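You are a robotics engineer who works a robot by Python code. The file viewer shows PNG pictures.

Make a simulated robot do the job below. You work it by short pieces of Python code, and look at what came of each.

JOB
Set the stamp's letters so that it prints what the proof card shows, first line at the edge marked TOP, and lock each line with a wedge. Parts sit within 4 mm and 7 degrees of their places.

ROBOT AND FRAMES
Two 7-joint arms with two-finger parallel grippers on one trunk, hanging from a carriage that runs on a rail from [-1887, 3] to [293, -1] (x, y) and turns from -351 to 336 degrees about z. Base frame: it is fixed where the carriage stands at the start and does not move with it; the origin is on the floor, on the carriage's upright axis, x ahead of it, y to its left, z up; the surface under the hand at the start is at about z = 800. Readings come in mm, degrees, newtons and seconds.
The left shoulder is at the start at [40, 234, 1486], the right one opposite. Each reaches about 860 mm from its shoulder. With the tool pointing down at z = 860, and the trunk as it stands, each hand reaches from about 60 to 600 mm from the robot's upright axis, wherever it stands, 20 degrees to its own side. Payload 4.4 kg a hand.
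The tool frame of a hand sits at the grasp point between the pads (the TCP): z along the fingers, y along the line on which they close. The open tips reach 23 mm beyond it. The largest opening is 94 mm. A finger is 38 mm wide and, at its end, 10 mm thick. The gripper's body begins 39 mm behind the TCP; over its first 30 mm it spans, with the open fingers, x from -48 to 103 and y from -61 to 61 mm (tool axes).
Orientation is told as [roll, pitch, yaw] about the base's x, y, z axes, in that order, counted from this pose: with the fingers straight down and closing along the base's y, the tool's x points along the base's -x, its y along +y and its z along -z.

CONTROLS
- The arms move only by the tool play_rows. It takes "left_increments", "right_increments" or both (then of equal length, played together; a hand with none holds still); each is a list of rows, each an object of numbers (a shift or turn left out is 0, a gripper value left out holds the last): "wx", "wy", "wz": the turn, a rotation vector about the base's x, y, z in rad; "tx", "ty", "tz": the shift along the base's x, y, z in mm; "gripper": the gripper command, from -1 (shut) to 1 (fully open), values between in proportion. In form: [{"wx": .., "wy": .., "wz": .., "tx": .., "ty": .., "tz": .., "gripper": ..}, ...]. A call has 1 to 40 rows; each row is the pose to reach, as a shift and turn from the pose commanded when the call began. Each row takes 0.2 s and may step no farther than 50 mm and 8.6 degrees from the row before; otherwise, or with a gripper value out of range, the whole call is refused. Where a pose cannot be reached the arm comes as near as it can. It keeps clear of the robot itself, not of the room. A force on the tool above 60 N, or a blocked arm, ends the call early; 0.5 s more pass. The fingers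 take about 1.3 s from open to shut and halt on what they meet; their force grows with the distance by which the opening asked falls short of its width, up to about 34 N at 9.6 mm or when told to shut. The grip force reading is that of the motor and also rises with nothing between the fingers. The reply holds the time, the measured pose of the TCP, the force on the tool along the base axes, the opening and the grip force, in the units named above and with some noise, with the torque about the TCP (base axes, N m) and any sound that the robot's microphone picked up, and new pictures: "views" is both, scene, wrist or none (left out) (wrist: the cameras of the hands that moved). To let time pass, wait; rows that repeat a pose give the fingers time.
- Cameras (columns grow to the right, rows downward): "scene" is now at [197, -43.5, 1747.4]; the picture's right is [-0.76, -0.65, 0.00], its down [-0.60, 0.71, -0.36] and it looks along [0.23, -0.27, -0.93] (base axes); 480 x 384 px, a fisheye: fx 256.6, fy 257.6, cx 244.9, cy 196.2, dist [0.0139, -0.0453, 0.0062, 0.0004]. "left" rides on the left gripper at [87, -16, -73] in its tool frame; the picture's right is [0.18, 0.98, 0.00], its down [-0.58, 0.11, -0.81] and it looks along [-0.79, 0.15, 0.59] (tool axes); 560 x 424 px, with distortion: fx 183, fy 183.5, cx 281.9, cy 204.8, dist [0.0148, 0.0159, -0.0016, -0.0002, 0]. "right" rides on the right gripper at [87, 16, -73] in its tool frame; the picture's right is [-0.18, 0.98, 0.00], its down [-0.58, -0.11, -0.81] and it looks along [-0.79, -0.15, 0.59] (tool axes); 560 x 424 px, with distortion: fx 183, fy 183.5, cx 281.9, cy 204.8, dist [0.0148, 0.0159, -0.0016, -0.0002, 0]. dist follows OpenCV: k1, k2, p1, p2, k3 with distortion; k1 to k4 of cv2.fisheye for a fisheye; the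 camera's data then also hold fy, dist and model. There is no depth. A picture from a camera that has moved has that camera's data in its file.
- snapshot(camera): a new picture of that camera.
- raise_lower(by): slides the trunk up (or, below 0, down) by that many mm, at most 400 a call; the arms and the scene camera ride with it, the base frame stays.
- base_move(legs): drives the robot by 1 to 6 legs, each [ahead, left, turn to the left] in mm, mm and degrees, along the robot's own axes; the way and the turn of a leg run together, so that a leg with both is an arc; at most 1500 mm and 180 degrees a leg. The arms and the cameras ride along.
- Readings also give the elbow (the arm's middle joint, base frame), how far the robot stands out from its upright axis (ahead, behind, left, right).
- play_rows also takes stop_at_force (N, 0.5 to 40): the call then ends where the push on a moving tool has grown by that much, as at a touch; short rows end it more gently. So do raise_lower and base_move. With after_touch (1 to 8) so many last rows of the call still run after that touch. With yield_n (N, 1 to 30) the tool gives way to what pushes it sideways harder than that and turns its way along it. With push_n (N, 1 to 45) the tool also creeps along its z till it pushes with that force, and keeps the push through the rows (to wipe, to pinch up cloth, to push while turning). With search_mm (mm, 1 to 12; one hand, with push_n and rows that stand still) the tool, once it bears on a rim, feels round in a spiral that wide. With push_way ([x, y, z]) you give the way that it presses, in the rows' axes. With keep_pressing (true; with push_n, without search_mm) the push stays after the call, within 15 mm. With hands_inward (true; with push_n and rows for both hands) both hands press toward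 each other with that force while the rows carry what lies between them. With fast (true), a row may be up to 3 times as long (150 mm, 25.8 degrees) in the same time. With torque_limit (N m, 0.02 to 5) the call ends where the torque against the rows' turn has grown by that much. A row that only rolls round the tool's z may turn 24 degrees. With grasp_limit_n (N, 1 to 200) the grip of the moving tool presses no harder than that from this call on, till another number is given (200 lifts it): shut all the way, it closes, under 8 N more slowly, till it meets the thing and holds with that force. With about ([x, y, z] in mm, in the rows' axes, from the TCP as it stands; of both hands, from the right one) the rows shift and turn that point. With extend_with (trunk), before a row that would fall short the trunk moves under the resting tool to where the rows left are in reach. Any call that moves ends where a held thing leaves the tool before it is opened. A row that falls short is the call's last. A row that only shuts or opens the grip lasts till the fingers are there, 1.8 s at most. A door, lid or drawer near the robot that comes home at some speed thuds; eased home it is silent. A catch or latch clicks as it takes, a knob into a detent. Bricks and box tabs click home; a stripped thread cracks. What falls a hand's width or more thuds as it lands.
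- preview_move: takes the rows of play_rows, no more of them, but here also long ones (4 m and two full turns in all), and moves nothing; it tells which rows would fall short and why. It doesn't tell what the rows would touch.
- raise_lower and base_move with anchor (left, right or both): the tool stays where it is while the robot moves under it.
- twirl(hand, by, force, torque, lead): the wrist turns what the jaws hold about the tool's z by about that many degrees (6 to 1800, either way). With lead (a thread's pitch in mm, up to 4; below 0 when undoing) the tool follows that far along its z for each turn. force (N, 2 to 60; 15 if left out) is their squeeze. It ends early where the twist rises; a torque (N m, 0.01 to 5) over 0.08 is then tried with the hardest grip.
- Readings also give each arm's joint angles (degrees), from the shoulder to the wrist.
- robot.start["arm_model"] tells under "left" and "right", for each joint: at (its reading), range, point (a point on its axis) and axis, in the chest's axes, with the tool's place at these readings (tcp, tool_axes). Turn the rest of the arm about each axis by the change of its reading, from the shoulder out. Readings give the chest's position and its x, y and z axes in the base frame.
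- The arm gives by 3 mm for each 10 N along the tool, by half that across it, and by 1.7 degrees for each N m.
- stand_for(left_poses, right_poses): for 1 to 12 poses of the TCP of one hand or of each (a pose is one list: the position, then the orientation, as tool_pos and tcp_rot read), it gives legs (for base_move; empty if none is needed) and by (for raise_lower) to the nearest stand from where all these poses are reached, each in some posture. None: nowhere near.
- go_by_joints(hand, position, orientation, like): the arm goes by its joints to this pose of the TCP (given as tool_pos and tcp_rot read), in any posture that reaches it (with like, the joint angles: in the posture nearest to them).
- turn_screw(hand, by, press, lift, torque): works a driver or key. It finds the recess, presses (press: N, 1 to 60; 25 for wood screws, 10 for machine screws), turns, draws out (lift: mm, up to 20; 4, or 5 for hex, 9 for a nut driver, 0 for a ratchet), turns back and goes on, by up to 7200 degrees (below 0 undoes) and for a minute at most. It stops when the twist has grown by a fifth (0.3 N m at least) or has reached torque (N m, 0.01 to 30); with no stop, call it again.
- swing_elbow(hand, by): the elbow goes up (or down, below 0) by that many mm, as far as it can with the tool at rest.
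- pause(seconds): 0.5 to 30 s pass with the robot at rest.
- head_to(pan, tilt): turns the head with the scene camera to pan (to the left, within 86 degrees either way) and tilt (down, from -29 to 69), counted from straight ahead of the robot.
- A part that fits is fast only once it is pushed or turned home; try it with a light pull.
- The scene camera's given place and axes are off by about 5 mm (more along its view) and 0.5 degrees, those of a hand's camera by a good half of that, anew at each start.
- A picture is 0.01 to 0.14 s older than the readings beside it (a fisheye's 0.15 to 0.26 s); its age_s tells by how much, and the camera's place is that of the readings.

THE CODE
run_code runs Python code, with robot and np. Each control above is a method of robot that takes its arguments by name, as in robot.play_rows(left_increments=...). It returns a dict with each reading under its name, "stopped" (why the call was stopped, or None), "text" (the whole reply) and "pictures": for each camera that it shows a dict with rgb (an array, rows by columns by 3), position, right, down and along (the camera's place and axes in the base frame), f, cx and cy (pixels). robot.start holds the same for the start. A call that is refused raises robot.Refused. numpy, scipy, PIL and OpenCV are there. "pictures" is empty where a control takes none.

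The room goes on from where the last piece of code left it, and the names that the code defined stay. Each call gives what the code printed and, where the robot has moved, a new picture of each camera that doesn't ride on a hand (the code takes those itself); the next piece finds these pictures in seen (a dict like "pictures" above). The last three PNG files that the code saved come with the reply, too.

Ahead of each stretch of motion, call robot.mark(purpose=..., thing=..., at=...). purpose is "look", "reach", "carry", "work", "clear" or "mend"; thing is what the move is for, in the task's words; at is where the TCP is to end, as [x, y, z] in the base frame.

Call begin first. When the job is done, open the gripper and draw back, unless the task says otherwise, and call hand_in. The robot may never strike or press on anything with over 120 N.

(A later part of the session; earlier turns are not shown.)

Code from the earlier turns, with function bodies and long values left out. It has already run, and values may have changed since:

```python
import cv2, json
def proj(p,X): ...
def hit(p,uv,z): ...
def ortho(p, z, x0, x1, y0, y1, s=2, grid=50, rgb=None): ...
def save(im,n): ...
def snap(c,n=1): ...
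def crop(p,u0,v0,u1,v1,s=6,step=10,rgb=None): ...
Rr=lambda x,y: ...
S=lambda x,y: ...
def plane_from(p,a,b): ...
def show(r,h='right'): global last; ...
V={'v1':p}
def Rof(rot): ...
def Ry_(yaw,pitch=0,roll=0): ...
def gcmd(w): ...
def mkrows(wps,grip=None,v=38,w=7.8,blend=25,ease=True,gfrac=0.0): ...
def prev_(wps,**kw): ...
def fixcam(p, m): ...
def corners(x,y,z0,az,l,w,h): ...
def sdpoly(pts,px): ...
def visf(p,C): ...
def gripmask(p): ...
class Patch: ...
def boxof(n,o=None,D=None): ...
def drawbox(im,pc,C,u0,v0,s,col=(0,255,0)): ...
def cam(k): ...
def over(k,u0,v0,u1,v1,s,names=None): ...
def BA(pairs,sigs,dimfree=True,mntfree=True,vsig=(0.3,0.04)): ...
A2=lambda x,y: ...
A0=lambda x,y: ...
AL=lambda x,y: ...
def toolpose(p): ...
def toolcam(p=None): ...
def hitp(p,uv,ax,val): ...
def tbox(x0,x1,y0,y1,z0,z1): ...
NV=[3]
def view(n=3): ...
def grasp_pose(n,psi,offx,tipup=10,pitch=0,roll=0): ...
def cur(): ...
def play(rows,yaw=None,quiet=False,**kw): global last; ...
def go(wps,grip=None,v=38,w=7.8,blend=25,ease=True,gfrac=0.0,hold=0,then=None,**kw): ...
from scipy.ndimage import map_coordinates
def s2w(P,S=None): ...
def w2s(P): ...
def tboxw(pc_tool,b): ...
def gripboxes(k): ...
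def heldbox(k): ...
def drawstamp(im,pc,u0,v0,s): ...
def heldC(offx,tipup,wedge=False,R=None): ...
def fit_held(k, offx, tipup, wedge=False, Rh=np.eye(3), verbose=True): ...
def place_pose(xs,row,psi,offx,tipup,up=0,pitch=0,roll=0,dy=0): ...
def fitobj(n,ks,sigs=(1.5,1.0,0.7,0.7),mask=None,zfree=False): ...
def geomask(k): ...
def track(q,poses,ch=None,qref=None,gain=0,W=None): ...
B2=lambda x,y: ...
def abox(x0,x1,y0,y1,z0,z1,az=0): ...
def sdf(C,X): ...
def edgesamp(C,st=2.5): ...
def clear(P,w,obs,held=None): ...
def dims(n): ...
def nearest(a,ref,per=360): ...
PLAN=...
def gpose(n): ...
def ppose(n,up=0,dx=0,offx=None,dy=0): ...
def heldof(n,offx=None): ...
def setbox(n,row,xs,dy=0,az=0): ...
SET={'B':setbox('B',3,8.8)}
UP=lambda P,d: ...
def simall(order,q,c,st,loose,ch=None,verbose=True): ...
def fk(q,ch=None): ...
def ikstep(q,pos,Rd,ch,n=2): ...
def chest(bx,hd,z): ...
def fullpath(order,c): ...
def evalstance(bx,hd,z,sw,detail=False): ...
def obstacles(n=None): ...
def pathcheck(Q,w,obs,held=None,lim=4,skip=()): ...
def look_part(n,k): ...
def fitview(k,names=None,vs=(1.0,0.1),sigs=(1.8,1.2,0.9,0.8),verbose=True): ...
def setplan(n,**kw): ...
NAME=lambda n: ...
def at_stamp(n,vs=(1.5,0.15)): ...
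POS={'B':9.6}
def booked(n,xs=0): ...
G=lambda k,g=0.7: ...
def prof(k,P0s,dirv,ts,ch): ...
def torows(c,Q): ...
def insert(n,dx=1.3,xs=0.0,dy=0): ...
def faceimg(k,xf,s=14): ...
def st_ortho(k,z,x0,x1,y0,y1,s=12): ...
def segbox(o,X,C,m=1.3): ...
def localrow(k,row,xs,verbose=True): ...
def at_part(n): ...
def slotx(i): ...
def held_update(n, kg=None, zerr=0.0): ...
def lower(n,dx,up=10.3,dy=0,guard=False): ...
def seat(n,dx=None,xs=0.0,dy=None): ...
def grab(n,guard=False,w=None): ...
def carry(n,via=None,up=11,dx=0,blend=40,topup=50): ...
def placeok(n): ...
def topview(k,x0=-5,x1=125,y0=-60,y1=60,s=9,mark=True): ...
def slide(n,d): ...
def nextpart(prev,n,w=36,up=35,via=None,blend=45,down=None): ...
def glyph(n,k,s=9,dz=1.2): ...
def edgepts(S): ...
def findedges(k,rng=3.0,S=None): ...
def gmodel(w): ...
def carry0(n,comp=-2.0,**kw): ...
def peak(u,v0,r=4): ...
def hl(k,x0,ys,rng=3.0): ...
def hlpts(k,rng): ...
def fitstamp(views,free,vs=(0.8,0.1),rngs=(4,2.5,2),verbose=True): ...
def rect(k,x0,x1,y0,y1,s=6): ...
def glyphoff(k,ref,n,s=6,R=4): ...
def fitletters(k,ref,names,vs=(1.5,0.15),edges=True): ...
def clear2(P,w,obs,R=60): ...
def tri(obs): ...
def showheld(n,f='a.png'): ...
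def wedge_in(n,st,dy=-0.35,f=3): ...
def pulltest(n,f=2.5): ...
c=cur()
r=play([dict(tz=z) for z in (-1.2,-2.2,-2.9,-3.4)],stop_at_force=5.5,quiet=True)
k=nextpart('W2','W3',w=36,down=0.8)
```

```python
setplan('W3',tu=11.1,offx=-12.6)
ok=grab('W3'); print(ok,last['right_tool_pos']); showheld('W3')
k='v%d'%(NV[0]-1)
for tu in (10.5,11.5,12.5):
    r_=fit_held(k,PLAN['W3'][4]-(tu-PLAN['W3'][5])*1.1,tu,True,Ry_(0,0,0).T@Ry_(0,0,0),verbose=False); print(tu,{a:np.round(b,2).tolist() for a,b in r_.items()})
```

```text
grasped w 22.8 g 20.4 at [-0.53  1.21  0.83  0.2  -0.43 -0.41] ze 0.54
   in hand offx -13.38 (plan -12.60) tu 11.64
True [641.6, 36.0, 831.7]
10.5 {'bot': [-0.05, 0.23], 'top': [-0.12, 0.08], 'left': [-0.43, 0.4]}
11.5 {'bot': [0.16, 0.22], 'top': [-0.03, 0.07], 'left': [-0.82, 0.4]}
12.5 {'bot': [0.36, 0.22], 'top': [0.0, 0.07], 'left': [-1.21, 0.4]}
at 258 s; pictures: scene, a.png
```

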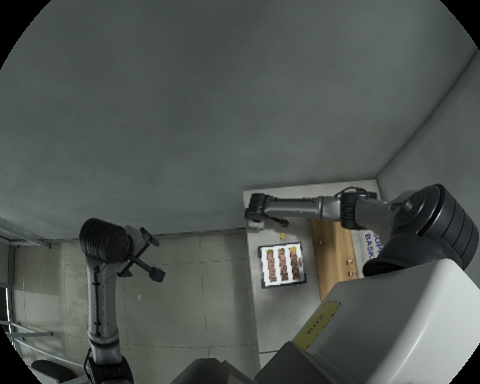

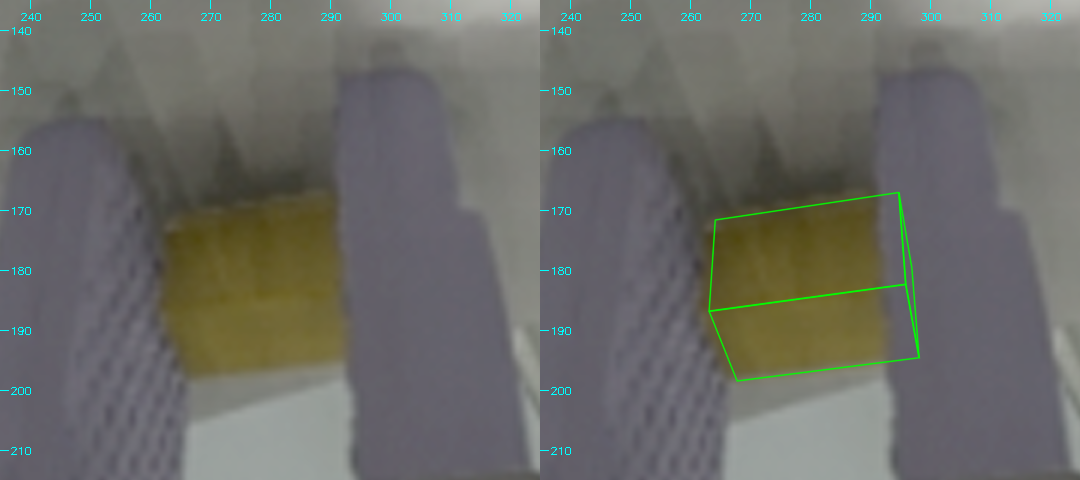

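```python
setplan('W3',tu=11.3,offx=-13.1)
k=carry('W3',dx=7.0,up=11.5); print((cur()-ppose('W3')).round(2))
save(topview(k,-15,135,-75,75,7),'c.png'); showheld('W3')
print([(n,glyphoff(k,'v91',n)) for n in ['E','T']],[(n,glyphoff(k,'v85',n)) for n in ['P2','P1','L1','O1','L2']])
```

```text
path: rows 20 clear (np.float64(4.2), 'held', 'frame', [529.0, -37.0, 908.0, 180.0, 0.0, 0.0]) elbow ymin -306 xmax 619 j4 margin 34
t 262.7 stop None | pos [529.6, -35.2, 904.8] rot [0.0, 0.3, 179.7] F [-0.8, -0.8, 0.5] w 22.8 g 19.9
   q [6.8, 47.1, -72.0, 102.8, 22.5, -60.9, -69.9] elbow [603.8, -292.3, 1250.5] out [495.0, 94.0, 406.0, 567.0] []
v94 n [ 2  0  0  0 12 10  0 17] mad 0.16 DV [-0.96  0.61  0.59 -0.04 -0.03 -0.04]
held {'bot': [-0.0, 0.2], 'top': [-2.95, 0.02], 'left': [-0.5, 0.41]}
   cur [528.5  -36.8  907.58 179.78   0.21   0.11] place [521.91 -36.33 896.94 179.81   0.     0.  ]
[ 6.58 -0.47 10.64 -0.04  0.21  0.11]
[('E', (array([-4. ,  2.5]), 0.30941346287727356)), ('T', (array([-4.        ,  1.33333333]), 0.3115746080875397))] [('P2', (array([-0.66666667,  0.66666667]), 0.1728018969297409)), ('P1', (array([-0.66666667,  0.33333333]), 0.5363959670066833)), ('L1', (array([-0.66666667,  0.66666667]), 0.17370228469371796)), ('O1', (array([-1.33333333,  0.        ]), 0.9354062080383301)), ('L2', (array([-1.16666667,  0.16666667]), 0.9710883498191833))]
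at 263 s; pictures: scene, b.png, c.png, a.png
```

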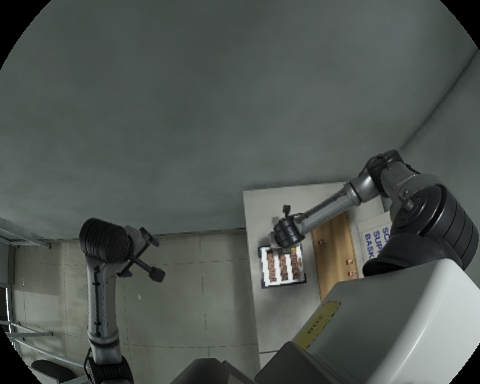

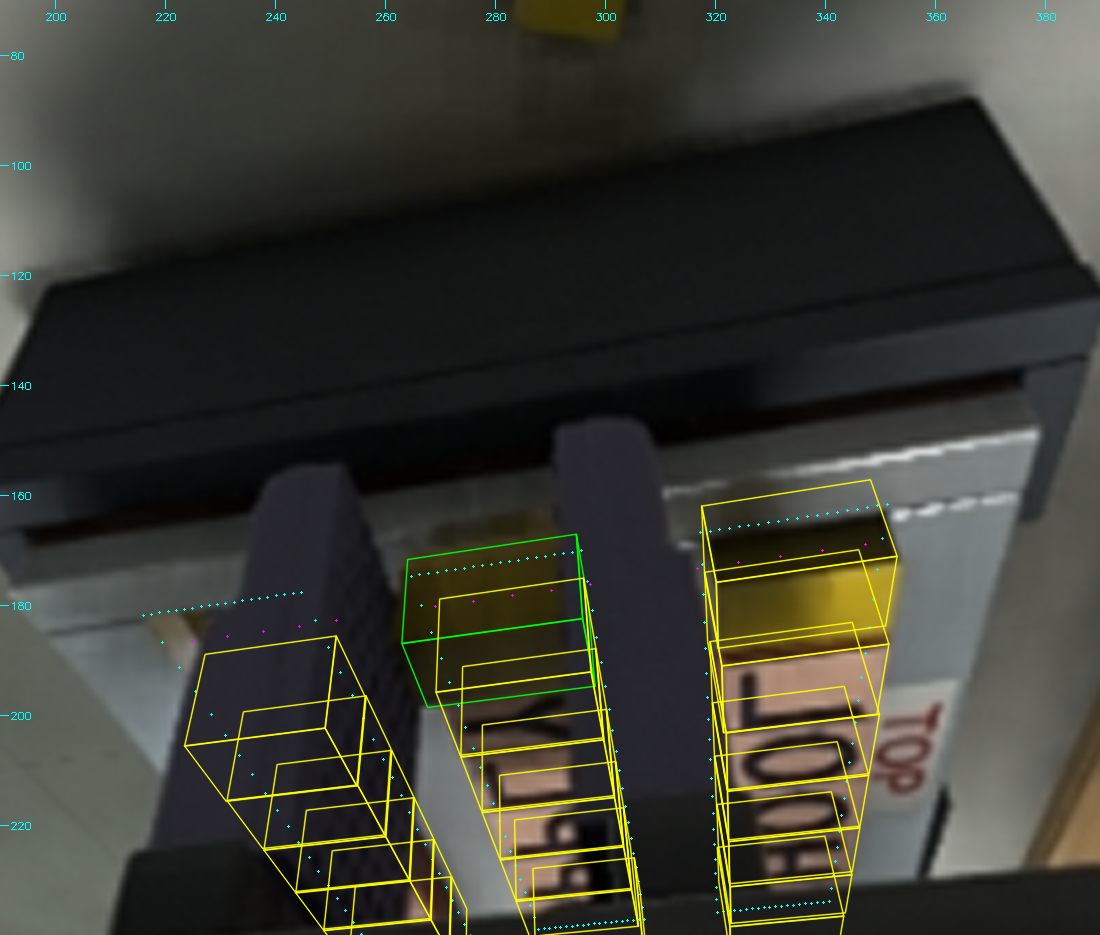

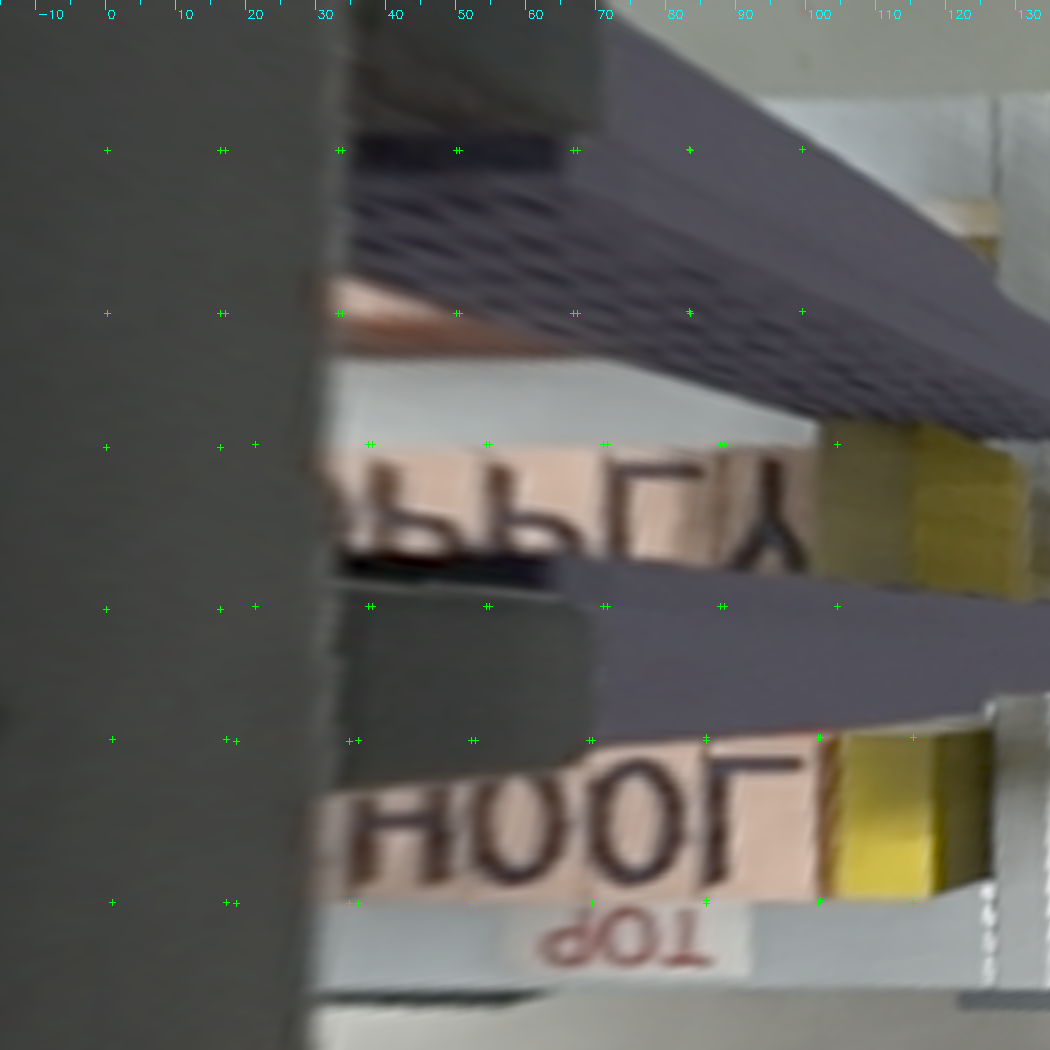

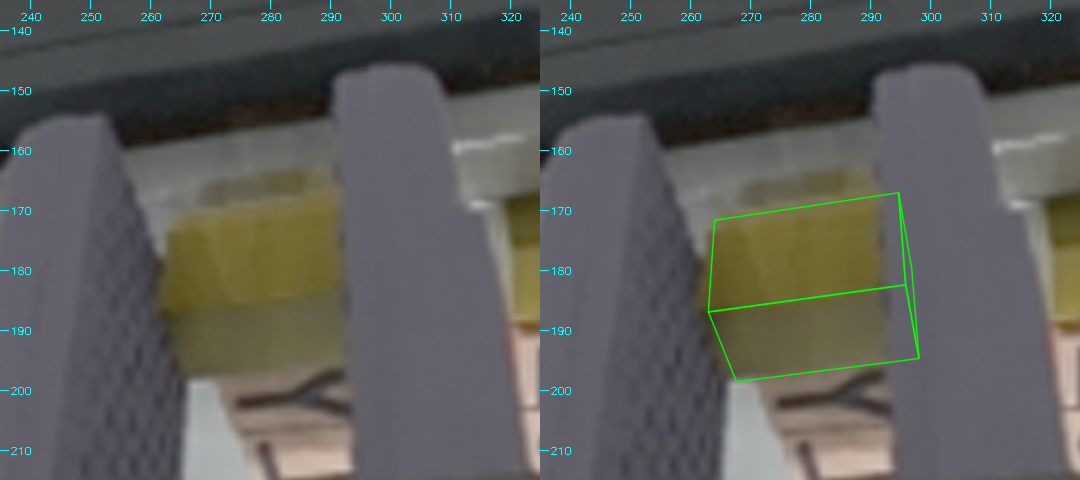

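```python
rows_=[]
for ks in (('v87','v88'),('v93','v94')):
    rows_.append(np.concatenate([np.asarray(crop(V[q],248,160,302,204,11,5,rgb=G(q,0.45))) for q in ks],1))
save(np.concatenate(rows_,0),'a.png')
```

```text
at 263 s; pictures: a.png
```

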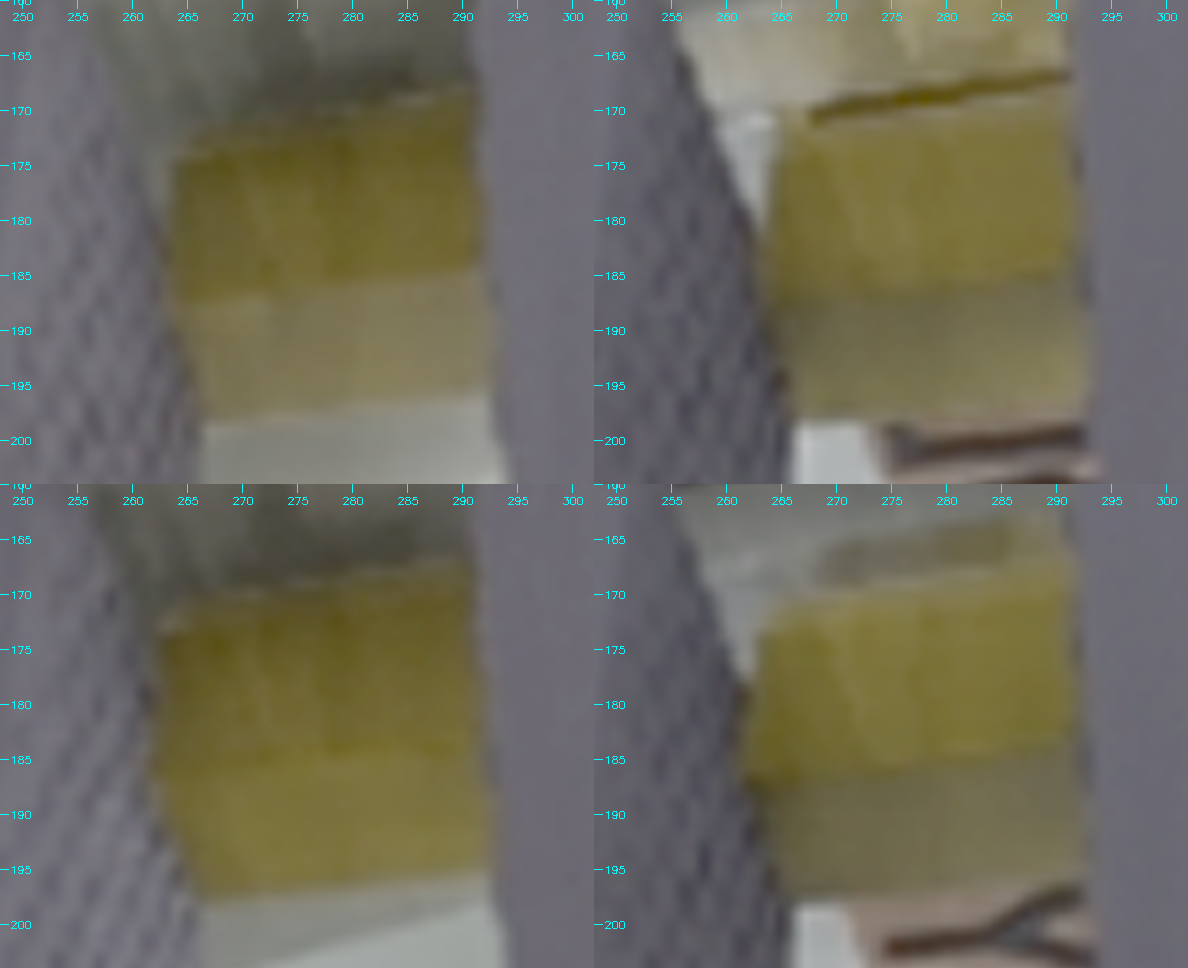

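```python
k=wedge_in('W3',[(9.7,4.6),(9.4,2.6),(9.3,0.9),(9.3,-0.6),(9.2,-1.9),(7.6,-1.5),(5.8,-1.2),(3.8,-1.0),(2,-0.9),(0.8,-0.8),(-0.5,-0.8),(-1.5,-0.8),(-2.5,-0.8)],dy=-0.5)
print(last['stopped'],last['right_tool_pos'])
```

```text
NOTE ["stopped in row 9 (right hand): the force on the tool changed by as much as was asked; the commanded pose now lies on the row's line, as far along as the tool got"]
   rows 13 F [0.5, -0.2, 1.7] w 22.8
v95 n [ 5  0  6  0 12 11  0 18] mad 0.2 DV [ 1.07  0.69  1.51 -0.04  0.06  0.01]
   error [-1.17  0.47  7.1  -0.11 -0.19  0.06]
stopped in row 9 (right hand): the force on the tool changed by as much as was asked; the commanded pose now lies on the row's line, as far along as the tool got [520.0, -35.5, 900.5]
at 265 s; pictures: scene, a.png, c.png
```

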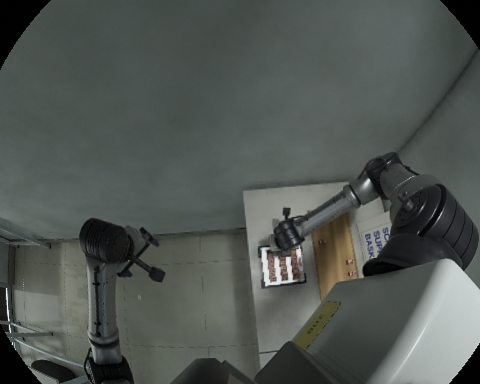

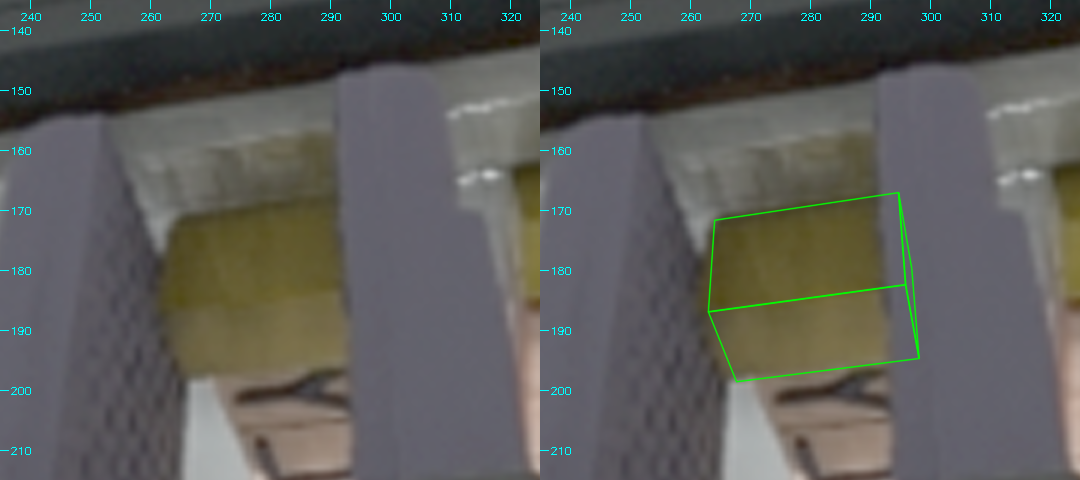

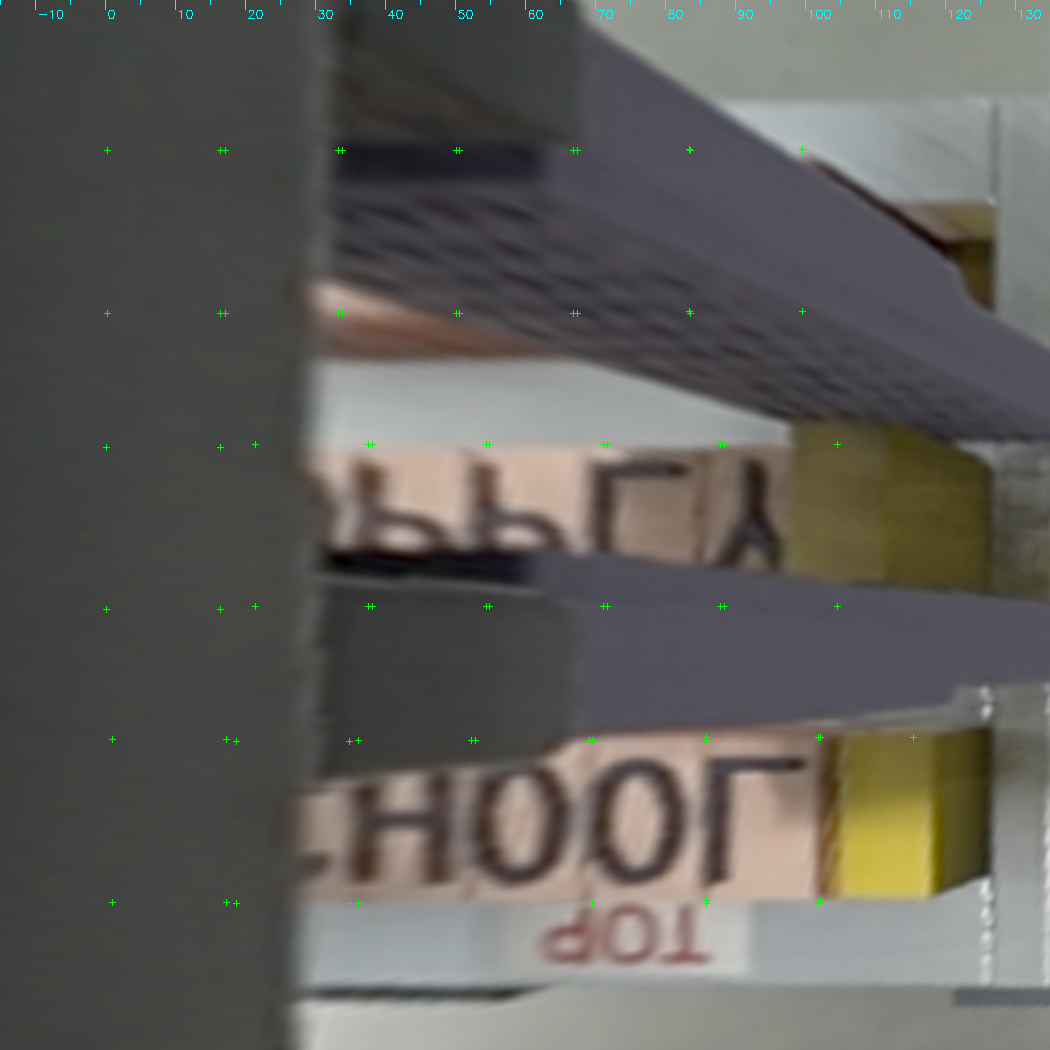

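```python
k='v95'
a=crop(V[k],205,150,365,205,7,5,rgb=G(k,0.5)); b=drawstamp(a.copy(),cam(k),205,150,7); drawbox(b,cam(k),heldbox(k)[0],205,150,7)
save(np.concatenate([np.asarray(a),np.asarray(b)],0),'a.png')
def yprof(k,y,xs,z=0):
    a=cv2.GaussianBlur(V[k]['rgb'].astype(np.float32),(0,0),0.4); ch=np.log((a[...,0]+a[...,1]+16)/(2*a[...,2]+16)); pr=0
    for dy in np.linspace(-4,4,9):
        uv=proj(cam(k),s2w(np.c_[xs,np.full_like(xs,y+dy),np.full_like(xs,z)])); pr=pr+map_coordinates(ch,[uv[:,1],uv[:,0]],order=1)/9
    return pr
xs=np.arange(112,121,0.5)
print(xs)
for y in (1,-42): print(y,yprof(k,y,xs).round(2))
print(w2s(heldbox(k)[0]).round(2)); print(last['right_ft_torque'])
r=robot.pause(seconds=0.5); print(r['text'][:900])
```

```text
[112.  112.5 113.  113.5 114.  114.5 115.  115.5 116.  116.5 117.  117.5 118.  118.5 119.  119.5 120.  120.5]
1 [0.94 0.9  0.86 0.82 0.78 0.73 0.67 0.57 0.45 0.35 0.31 0.29 0.27 0.26 0.24 0.23 0.22 0.21]
-42 [1.   0.98 0.95 0.91 0.87 0.77 0.58 0.37 0.22 0.13 0.1  0.09 0.08 0.08 0.08 0.08 0.08 0.08]
[[101.65  12.31  -0.15]
 [101.6  -11.37  -0.12]
 [115.18 -11.4   -0.17]
 [115.22  12.28  -0.19]
 [101.7   12.32  15.52]
 [101.66 -11.36  15.54]
 [115.23 -11.38  15.49]
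 [115.28  12.3   15.47]]
[0.04, 0.02, -0.01]
time_s: 265.5
left_tool_pos: [475.7, 359.6, 1206.8]
left_tcp_rot: [0.0, 0.0, 44.1]
left_contact_force: [-0.3, 0.1, -0.3]
left_mean force: [0.12, 0.29, -0.02]
left_ft_torque: [-0.03, -0.01, 0.0]
left_grip_width: 94.0
left_grasp_force: 0.0
left_joint angles: [38.7, 18.7, -51.8, 108.3, 45.2, -114.4, 62.4]
left_elbow: [177.4, 434.7, 1254.6]
right_tool_pos: [521.6, -34.7, 902.7]
right_tcp_rot: [0.1, -0.2, 179.6]
right_contact_force: [-0.7, -0.7, 0.0]
right_mean force: [-0.26, 0.14, 0.21]
right_ft_torque: [0.02, 0.02, 0.01]
right_grip_width: 22.8
right_grasp_force: 20.6
right_joint angles: [6.4, 46.5, -72.2, 102.3, 22.3, -60.6, -69.7]
right_elbow: [603.7, -291.4, 1250.5]
trunk travel left (down, up): [-663.0, 107.0]
robot x, y, heading: [210.0, 0.0, 44.3]
stands out: [495.0, 94.0, 406.0, 563.0]
chest position: [209.0, -0.6, 1525.1]
chest axes: [[0.7165, 0.6975, 0.0], [-0.6975, 0.7165, 0.0], [0
at 265 s; pictures: scene, a.png
```

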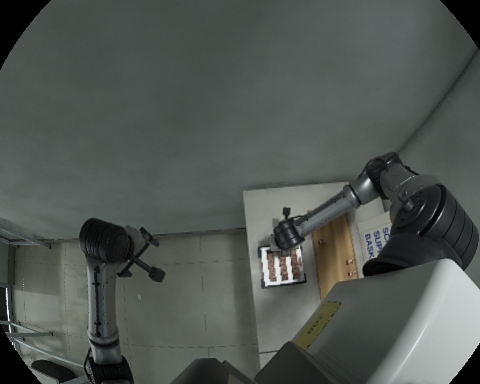

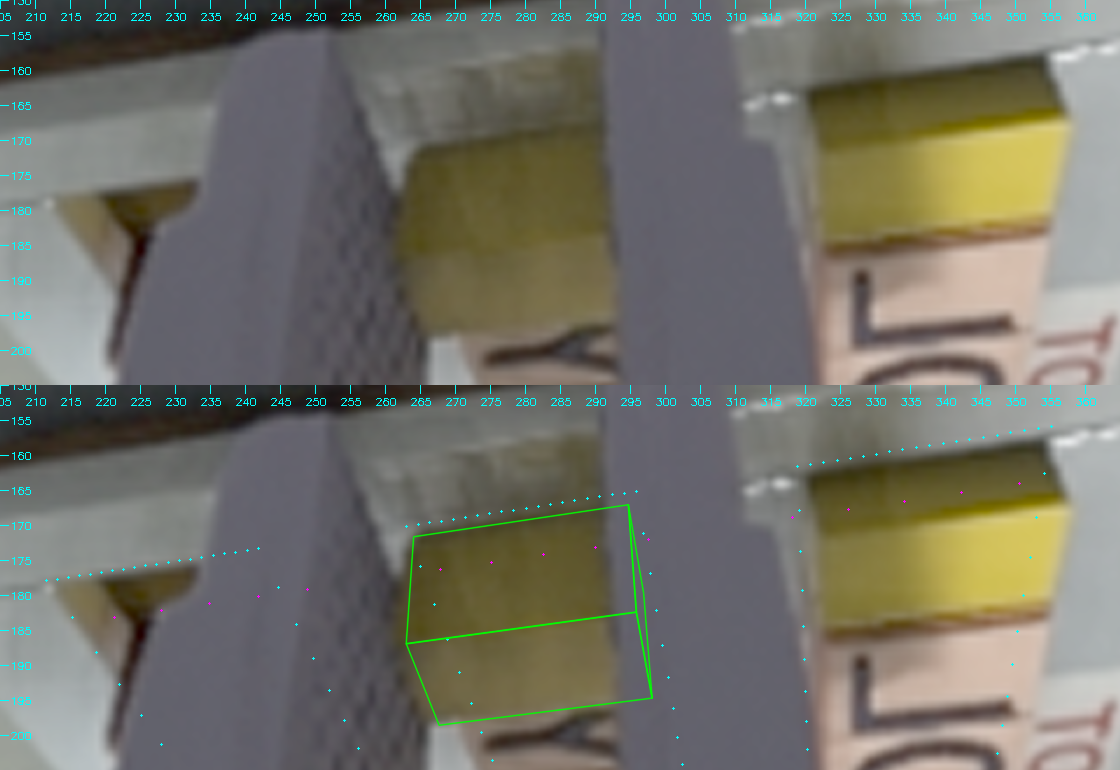

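```python
k=view(3); V[k]['held']=heldof('W3'); V[k]['set']=dict(SET); fitstamp([k],[],vs=(1.2,0.15),rngs=(4,2.5,2)); print((cur()-ppose('W3')).round(2))
def wedge_in(n,st,dy=-0.35,f=3,purpose='work'):
    c=cur(); Q=[ppose(n,up=u,dx=d,dy=dy) for u,d in st]
    robot.mark(purpose=purpose,thing=NAME(n),at=[float(x) for x in Q[-1][:3]])
    r=play(torows(c,Q),stop_at_force=f,quiet=True); print('   rows',len(Q),'F',r['right_contact_force'],'w',r['right_grip_width'])
    k=view(4); V[k]['held']=heldof(n); V[k]['set']=dict(SET); fitstamp([k],[],vs=(1.2,0.15),rngs=(4,2.5,2))
    e=cur()-ppose(n); print('   error',e.round(2)); showheld(n); save(topview(k,-15,135,-75,75,7),'c.png'); return k
k=wedge_in('W3',[(8.8,-1.6),(8.6,-2.5),(7.4,-2.4),(5.8,-2.2),(3.8,-2.0),(2,-1.9),(0.8,-1.8),(-0.5,-1.8),(-1.5,-1.8),(-2.5,-1.8)],dy=-0.6,purpose='mend')
print(last['stopped'],last['right_tool_pos'])
```

```text
v96 n [ 5  0  3  0 12 11  0 18] mad 0.19 DV [ 0.41  1.59  0.36 -0.07  0.01 -0.  ]
[-0.34  0.14  7.13 -0.12 -0.26 -0.  ]
   NOTE ["stopped in row 10 (right hand): the force on the tool changed by as much as was asked; the commanded pose now lies on the row's line, as far along as the tool got"]
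   rows 10 F [-1.8, 0.8, 1.2] w 22.8
v97 n [ 7  0 12  0 12 11  0 16] mad 0.23 DV [ 1.08  0.76  0.29 -0.02  0.03  0.02]
   error [-3.4  -0.41 -0.6  -0.01  0.18  0.08]
stopped in row 10 (right hand): the force on the tool changed by as much as was asked; the commanded pose now lies on the row's line, as far along as the tool got [518.5, -35.7, 894.9]
at 268 s; pictures: scene, a.png, c.png
```

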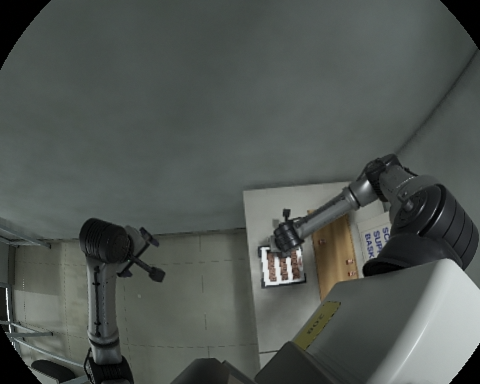

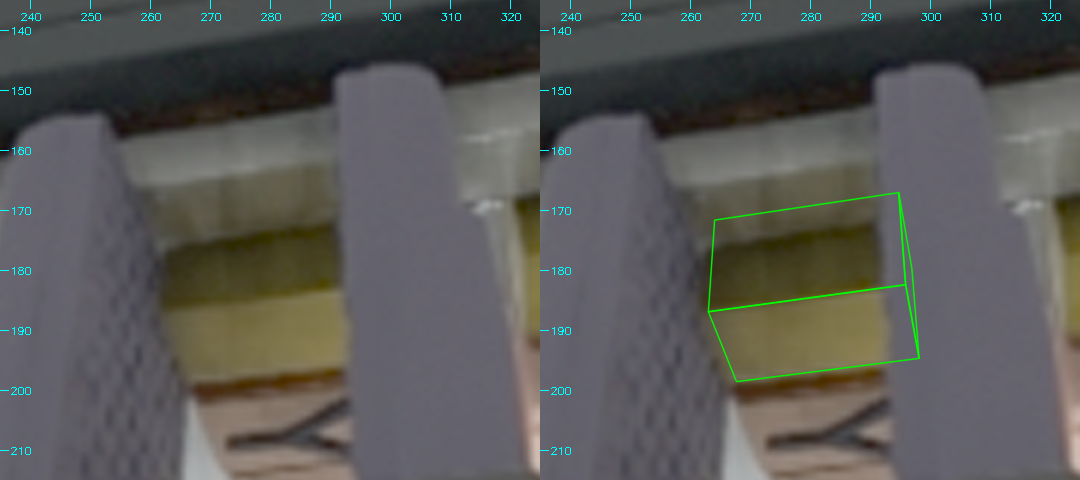

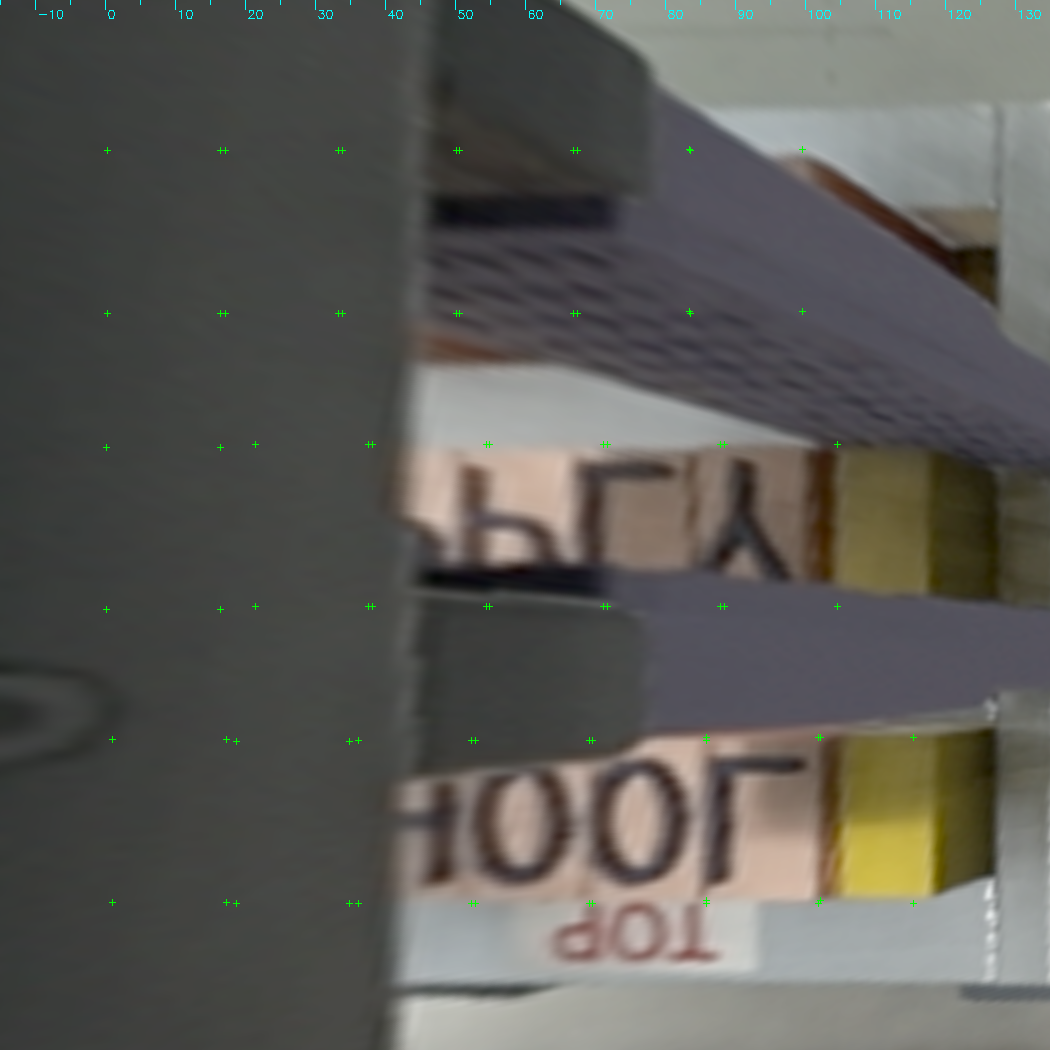

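```python
k=wedge_in('W3',[(1.0,-3.1),(2.4,-2.0),(2.4,-0.9),(1.2,-0.8),(0,-0.8),(-1.0,-0.8),(-2.0,-0.8),(-3.0,-0.8)],dy=-0.4,f=6)
print(last['stopped'],last['right_tool_pos'])
```

```text
NOTE ['heard: snap', "stopped in row 8 (right hand): the force on the tool changed by as much as was asked; the commanded pose now lies on the row's line, as far along as the tool got"]
   rows 8 F [-4.6, 0.5, -1.6] w 23.2
v98 n [ 6  0 11  0 12 11  0 17] mad 0.21 DV [-1.19  0.77 -0.03 -0.04 -0.05 -0.08]
   error [-3.13 -0.44 -1.23 -0.05 -0.23 -0.1 ]
stopped in row 8 (right hand): the force on the tool changed by as much as was asked; the commanded pose now lies on the row's line, as far along as the tool got [519.4, -36.4, 893.7]
at 270 s; pictures: scene, a.png, c.png
```

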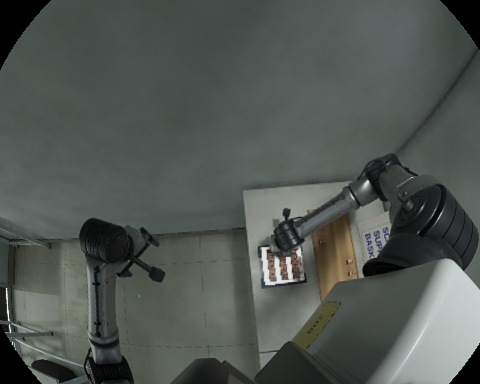

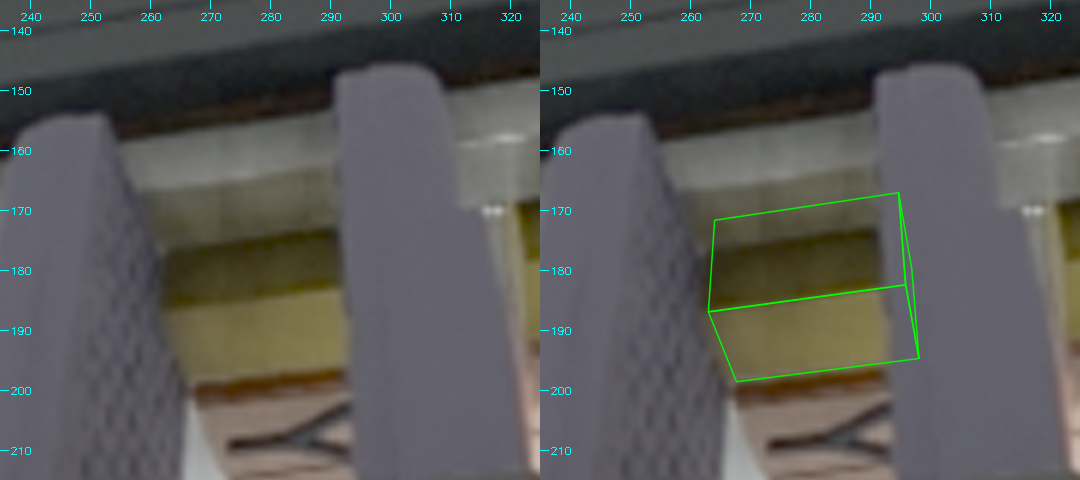

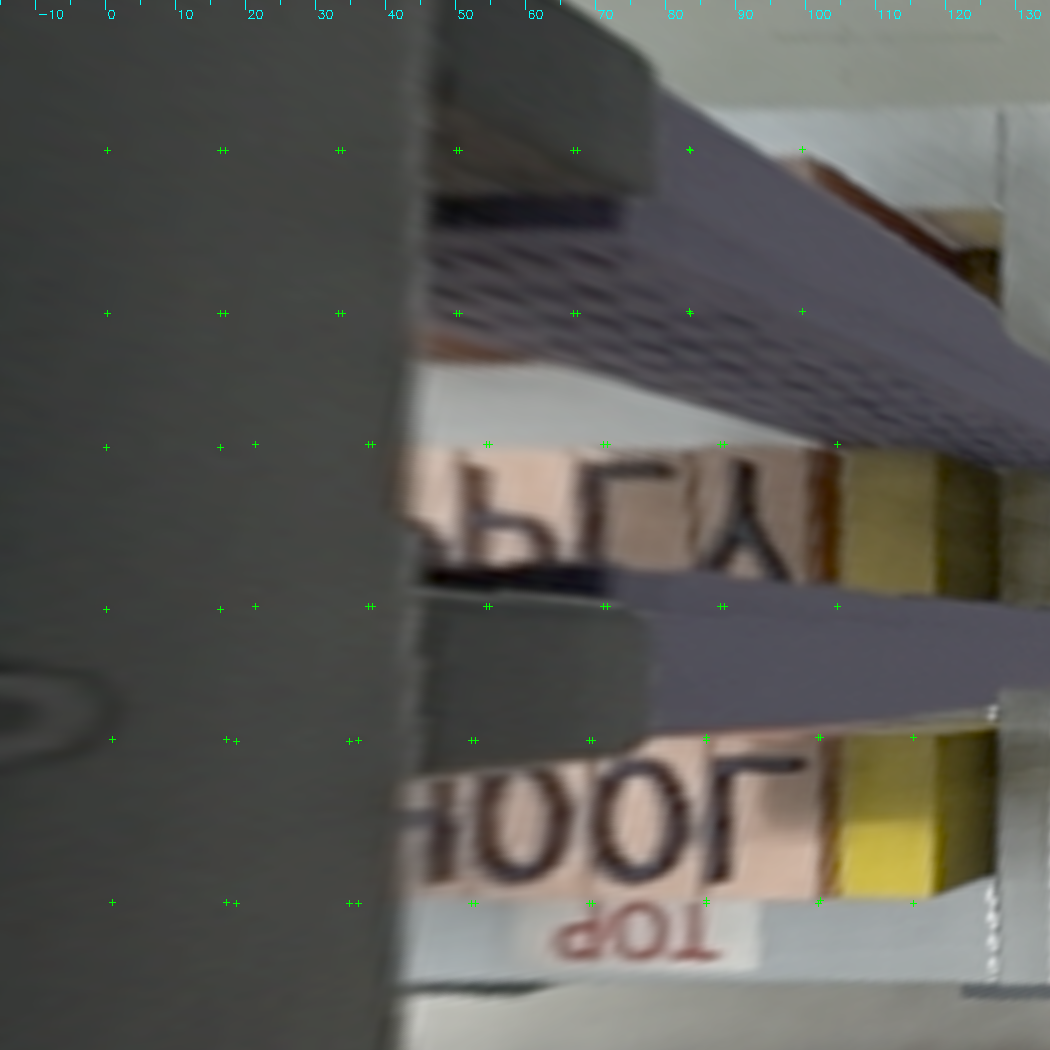

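```python
def pull2(n,tx=0,up=1.5):
    c=cur(); robot.mark(purpose='work',thing=NAME(n),at=[float(x) for x in c[:3]+[tx,0,up]])
    r=play([dict(tx=tx,tz=up*0.4),dict(tx=tx,tz=up),dict(tx=tx,tz=up)],quiet=True); print('   F',r['right_contact_force'],'w',r['right_grip_width'],'pos',r['right_tool_pos'])
    k=view(4); V[k]['held']=heldof(n); V[k]['set']=dict(SET); fitstamp([k],[],vs=(1.2,0.15),rngs=(4,2.5,2)); print('   error',(cur()-ppose(n)).round(2)); return k
k=pull2('W3',tx=-1.0,up=1.6)
save(np.concatenate([np.asarray(crop(V[q],190,120,400,215,5,20,rgb=G(q,0.5))) for q in ('v98',k)],0),'a.png')
```

```text
F [-4.8, 1.3, -5.5] w 23.2 pos [519.4, -36.4, 893.7]
v99 n [ 6  0 11  0 12 10  0 17] mad 0.2 DV [-1.27  0.81 -0.02 -0.04 -0.05 -0.09]
   error [-3.14 -0.45 -1.22 -0.05 -0.22 -0.1 ]
at 271 s; pictures: scene, a.png
```

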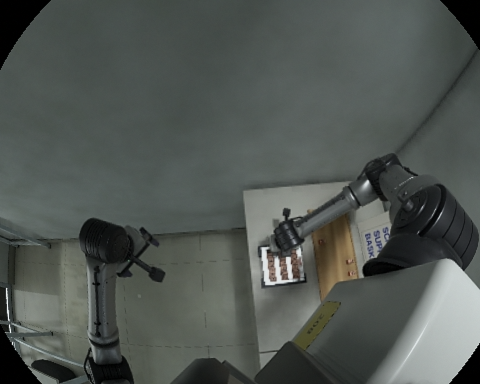

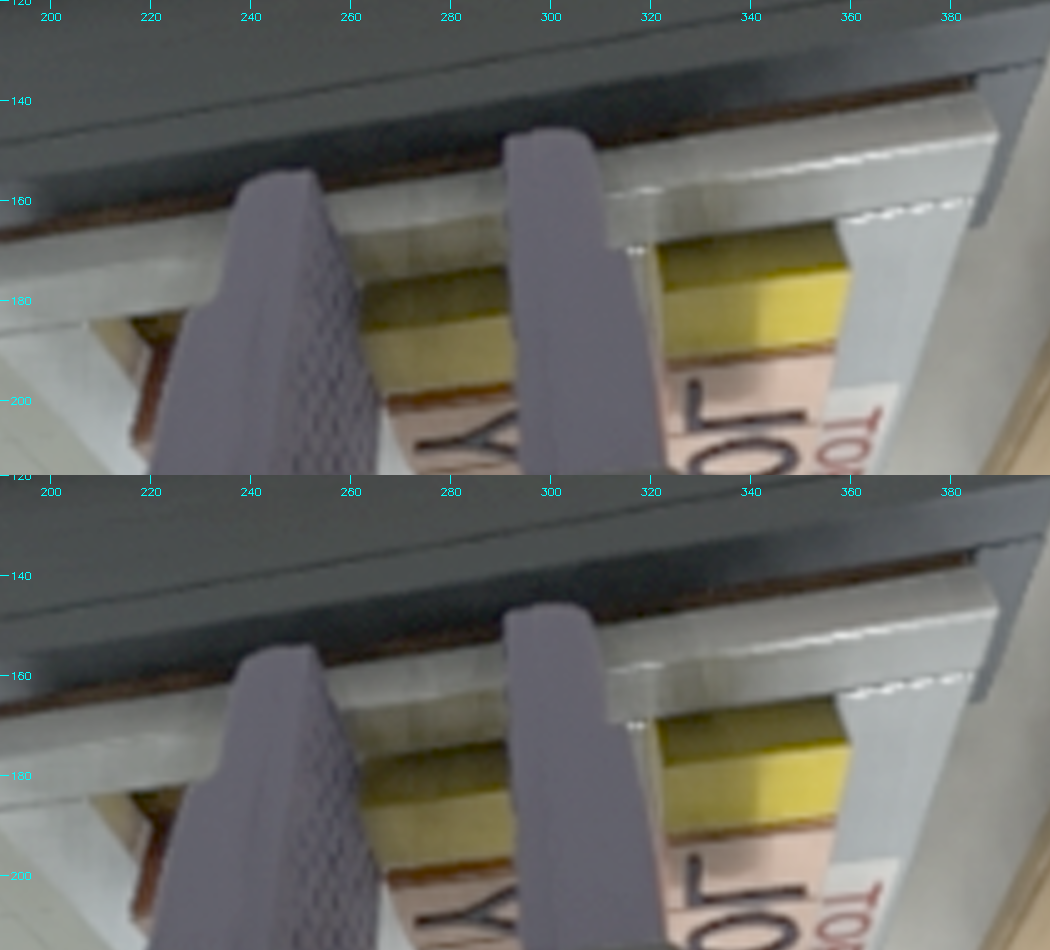

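```python
for n_,x_ in zip(['S2','U','P2','P1','L1','Y'],[8.4,25.2,42.0,58.7,75.5,92.2]): POS[n_]=x_; SET[n_]=setbox(n_,2,x_,0)
setplan('W1',tu=11.3,offx=13.6)
g=gpose('W1'); print(g.round(1),[(float(a),b,c) for a,b,c in clear(g,34,obstacles('W1'))[:4]])
k=nextpart('W3','W1',w=34,down=1.6,up=35)
```

```text
[579.3 -45.1 833.   71.4   0.    5. ] [(6.0, 'body', 'frame'), (6.2, 'f-0', 'table'), (9.1, 'f+1', 'holder'), (9.6, 'f+2', 'holder')]
   booked W3 106.48 slot 109.7 dy -0.41
   path: rows 18 clear (np.float64(3.6), 'f-0', 'Y', [519.0, -37.0, 899.0, 180.0, -0.0, -0.0]) elbow ymin -327 xmax 609 j4 margin 37
t 275.6 stop None | pos [582.6, -45.0, 868.6] rot [5.1, 0.5, 71.6] F [-0.5, 0.0, -0.2] w 34.2 g 0.0
   q [-8.6, 37.6, -39.1, 89.9, 31.6, -60.0, 4.7] elbow [532.0, -308.8, 1217.6] out [495.0, 94.0, 406.0, 532.0] [('heard', 'pop')]
   NOTE ['heard: pop']
v100 DV [ 0.97  1.5  -0.23  0.06  0.07  0.02] {'W1': [0.6, -0.3, 1.1]}
   raw z 870.54 cur [582.54 -45.54 871.87  71.53   0.52   5.11] grasp [579.67 -45.32 833.01  72.53   0.     5.  ] 
   clear [(6.2, 'body', 'frame'), (6.4, 'f-0', 'table'), (9.9, 'f+0', 'table')]
at 276 s; pictures: scene, a.png
```

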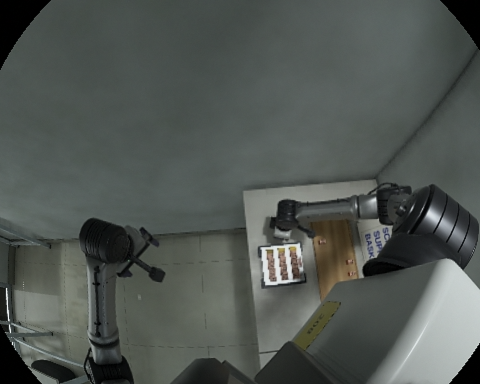

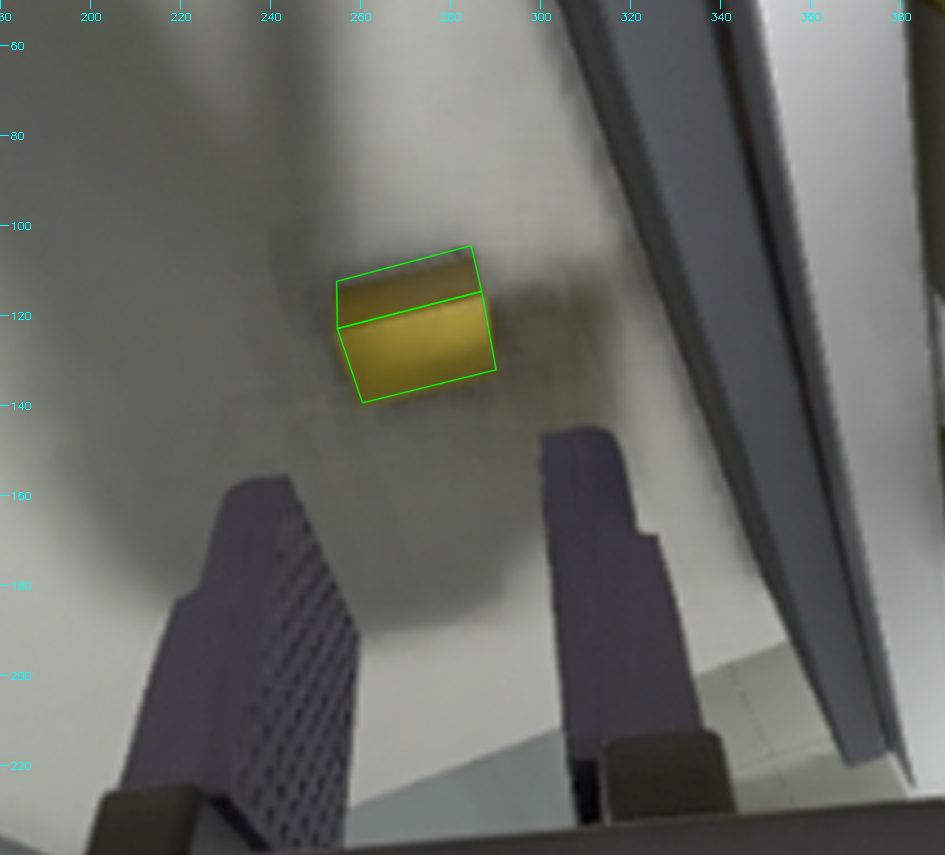

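```python
k='v100'; print(last['text'][-700:])
save(crop(V[k],280,0,560,300,3.6,20,rgb=G(k,0.7)),'a.png')
V[k]['set']=dict(SET)
save(topview(k,-15,135,-75,75,7),'b.png')
s=seen['scene']['rgb']; save(cv2.resize(s[215:300,245:330],None,fx=10,fy=10,interpolation=cv2.INTER_CUBIC),'c.png')
```

```text
45.2, -114.4, 62.4]
left_elbow: [177.4, 434.7, 1254.6]
right_tool_pos: [582.6, -45.0, 868.6]
right_tcp_rot: [5.1, 0.5, 71.6]
right_contact_force: [-0.5, 0.0, -0.2]
right_ft_torque: [0.0, 0.04, 0.01]
right_grip_width: 34.2
right_grasp_force: 0.0
right_joint angles: [-8.6, 37.6, -39.1, 89.9, 31.6, -60.0, 4.7]
right_elbow: [532.0, -308.8, 1217.6]
right joints allow a turn about the tool's z of: [200.0, -260.0]
trunk travel left (down, up): [-663.0, 107.0]
robot x, y, heading: [210.0, 0.0, 44.3]
stands out: [495.0, 94.0, 406.0, 532.0]
chest position: [208.8, -0.1, 1525.8]
chest axes: [[0.7165, 0.6975, 0.0001], [-0.6975, 0.7165, 0.0], [0.0, -0.0001, 1.0]]
head pan, tilt: [-49.6, 68.8]
heard: pop
at 276 s; pictures: a.png, b.png, c.png
```

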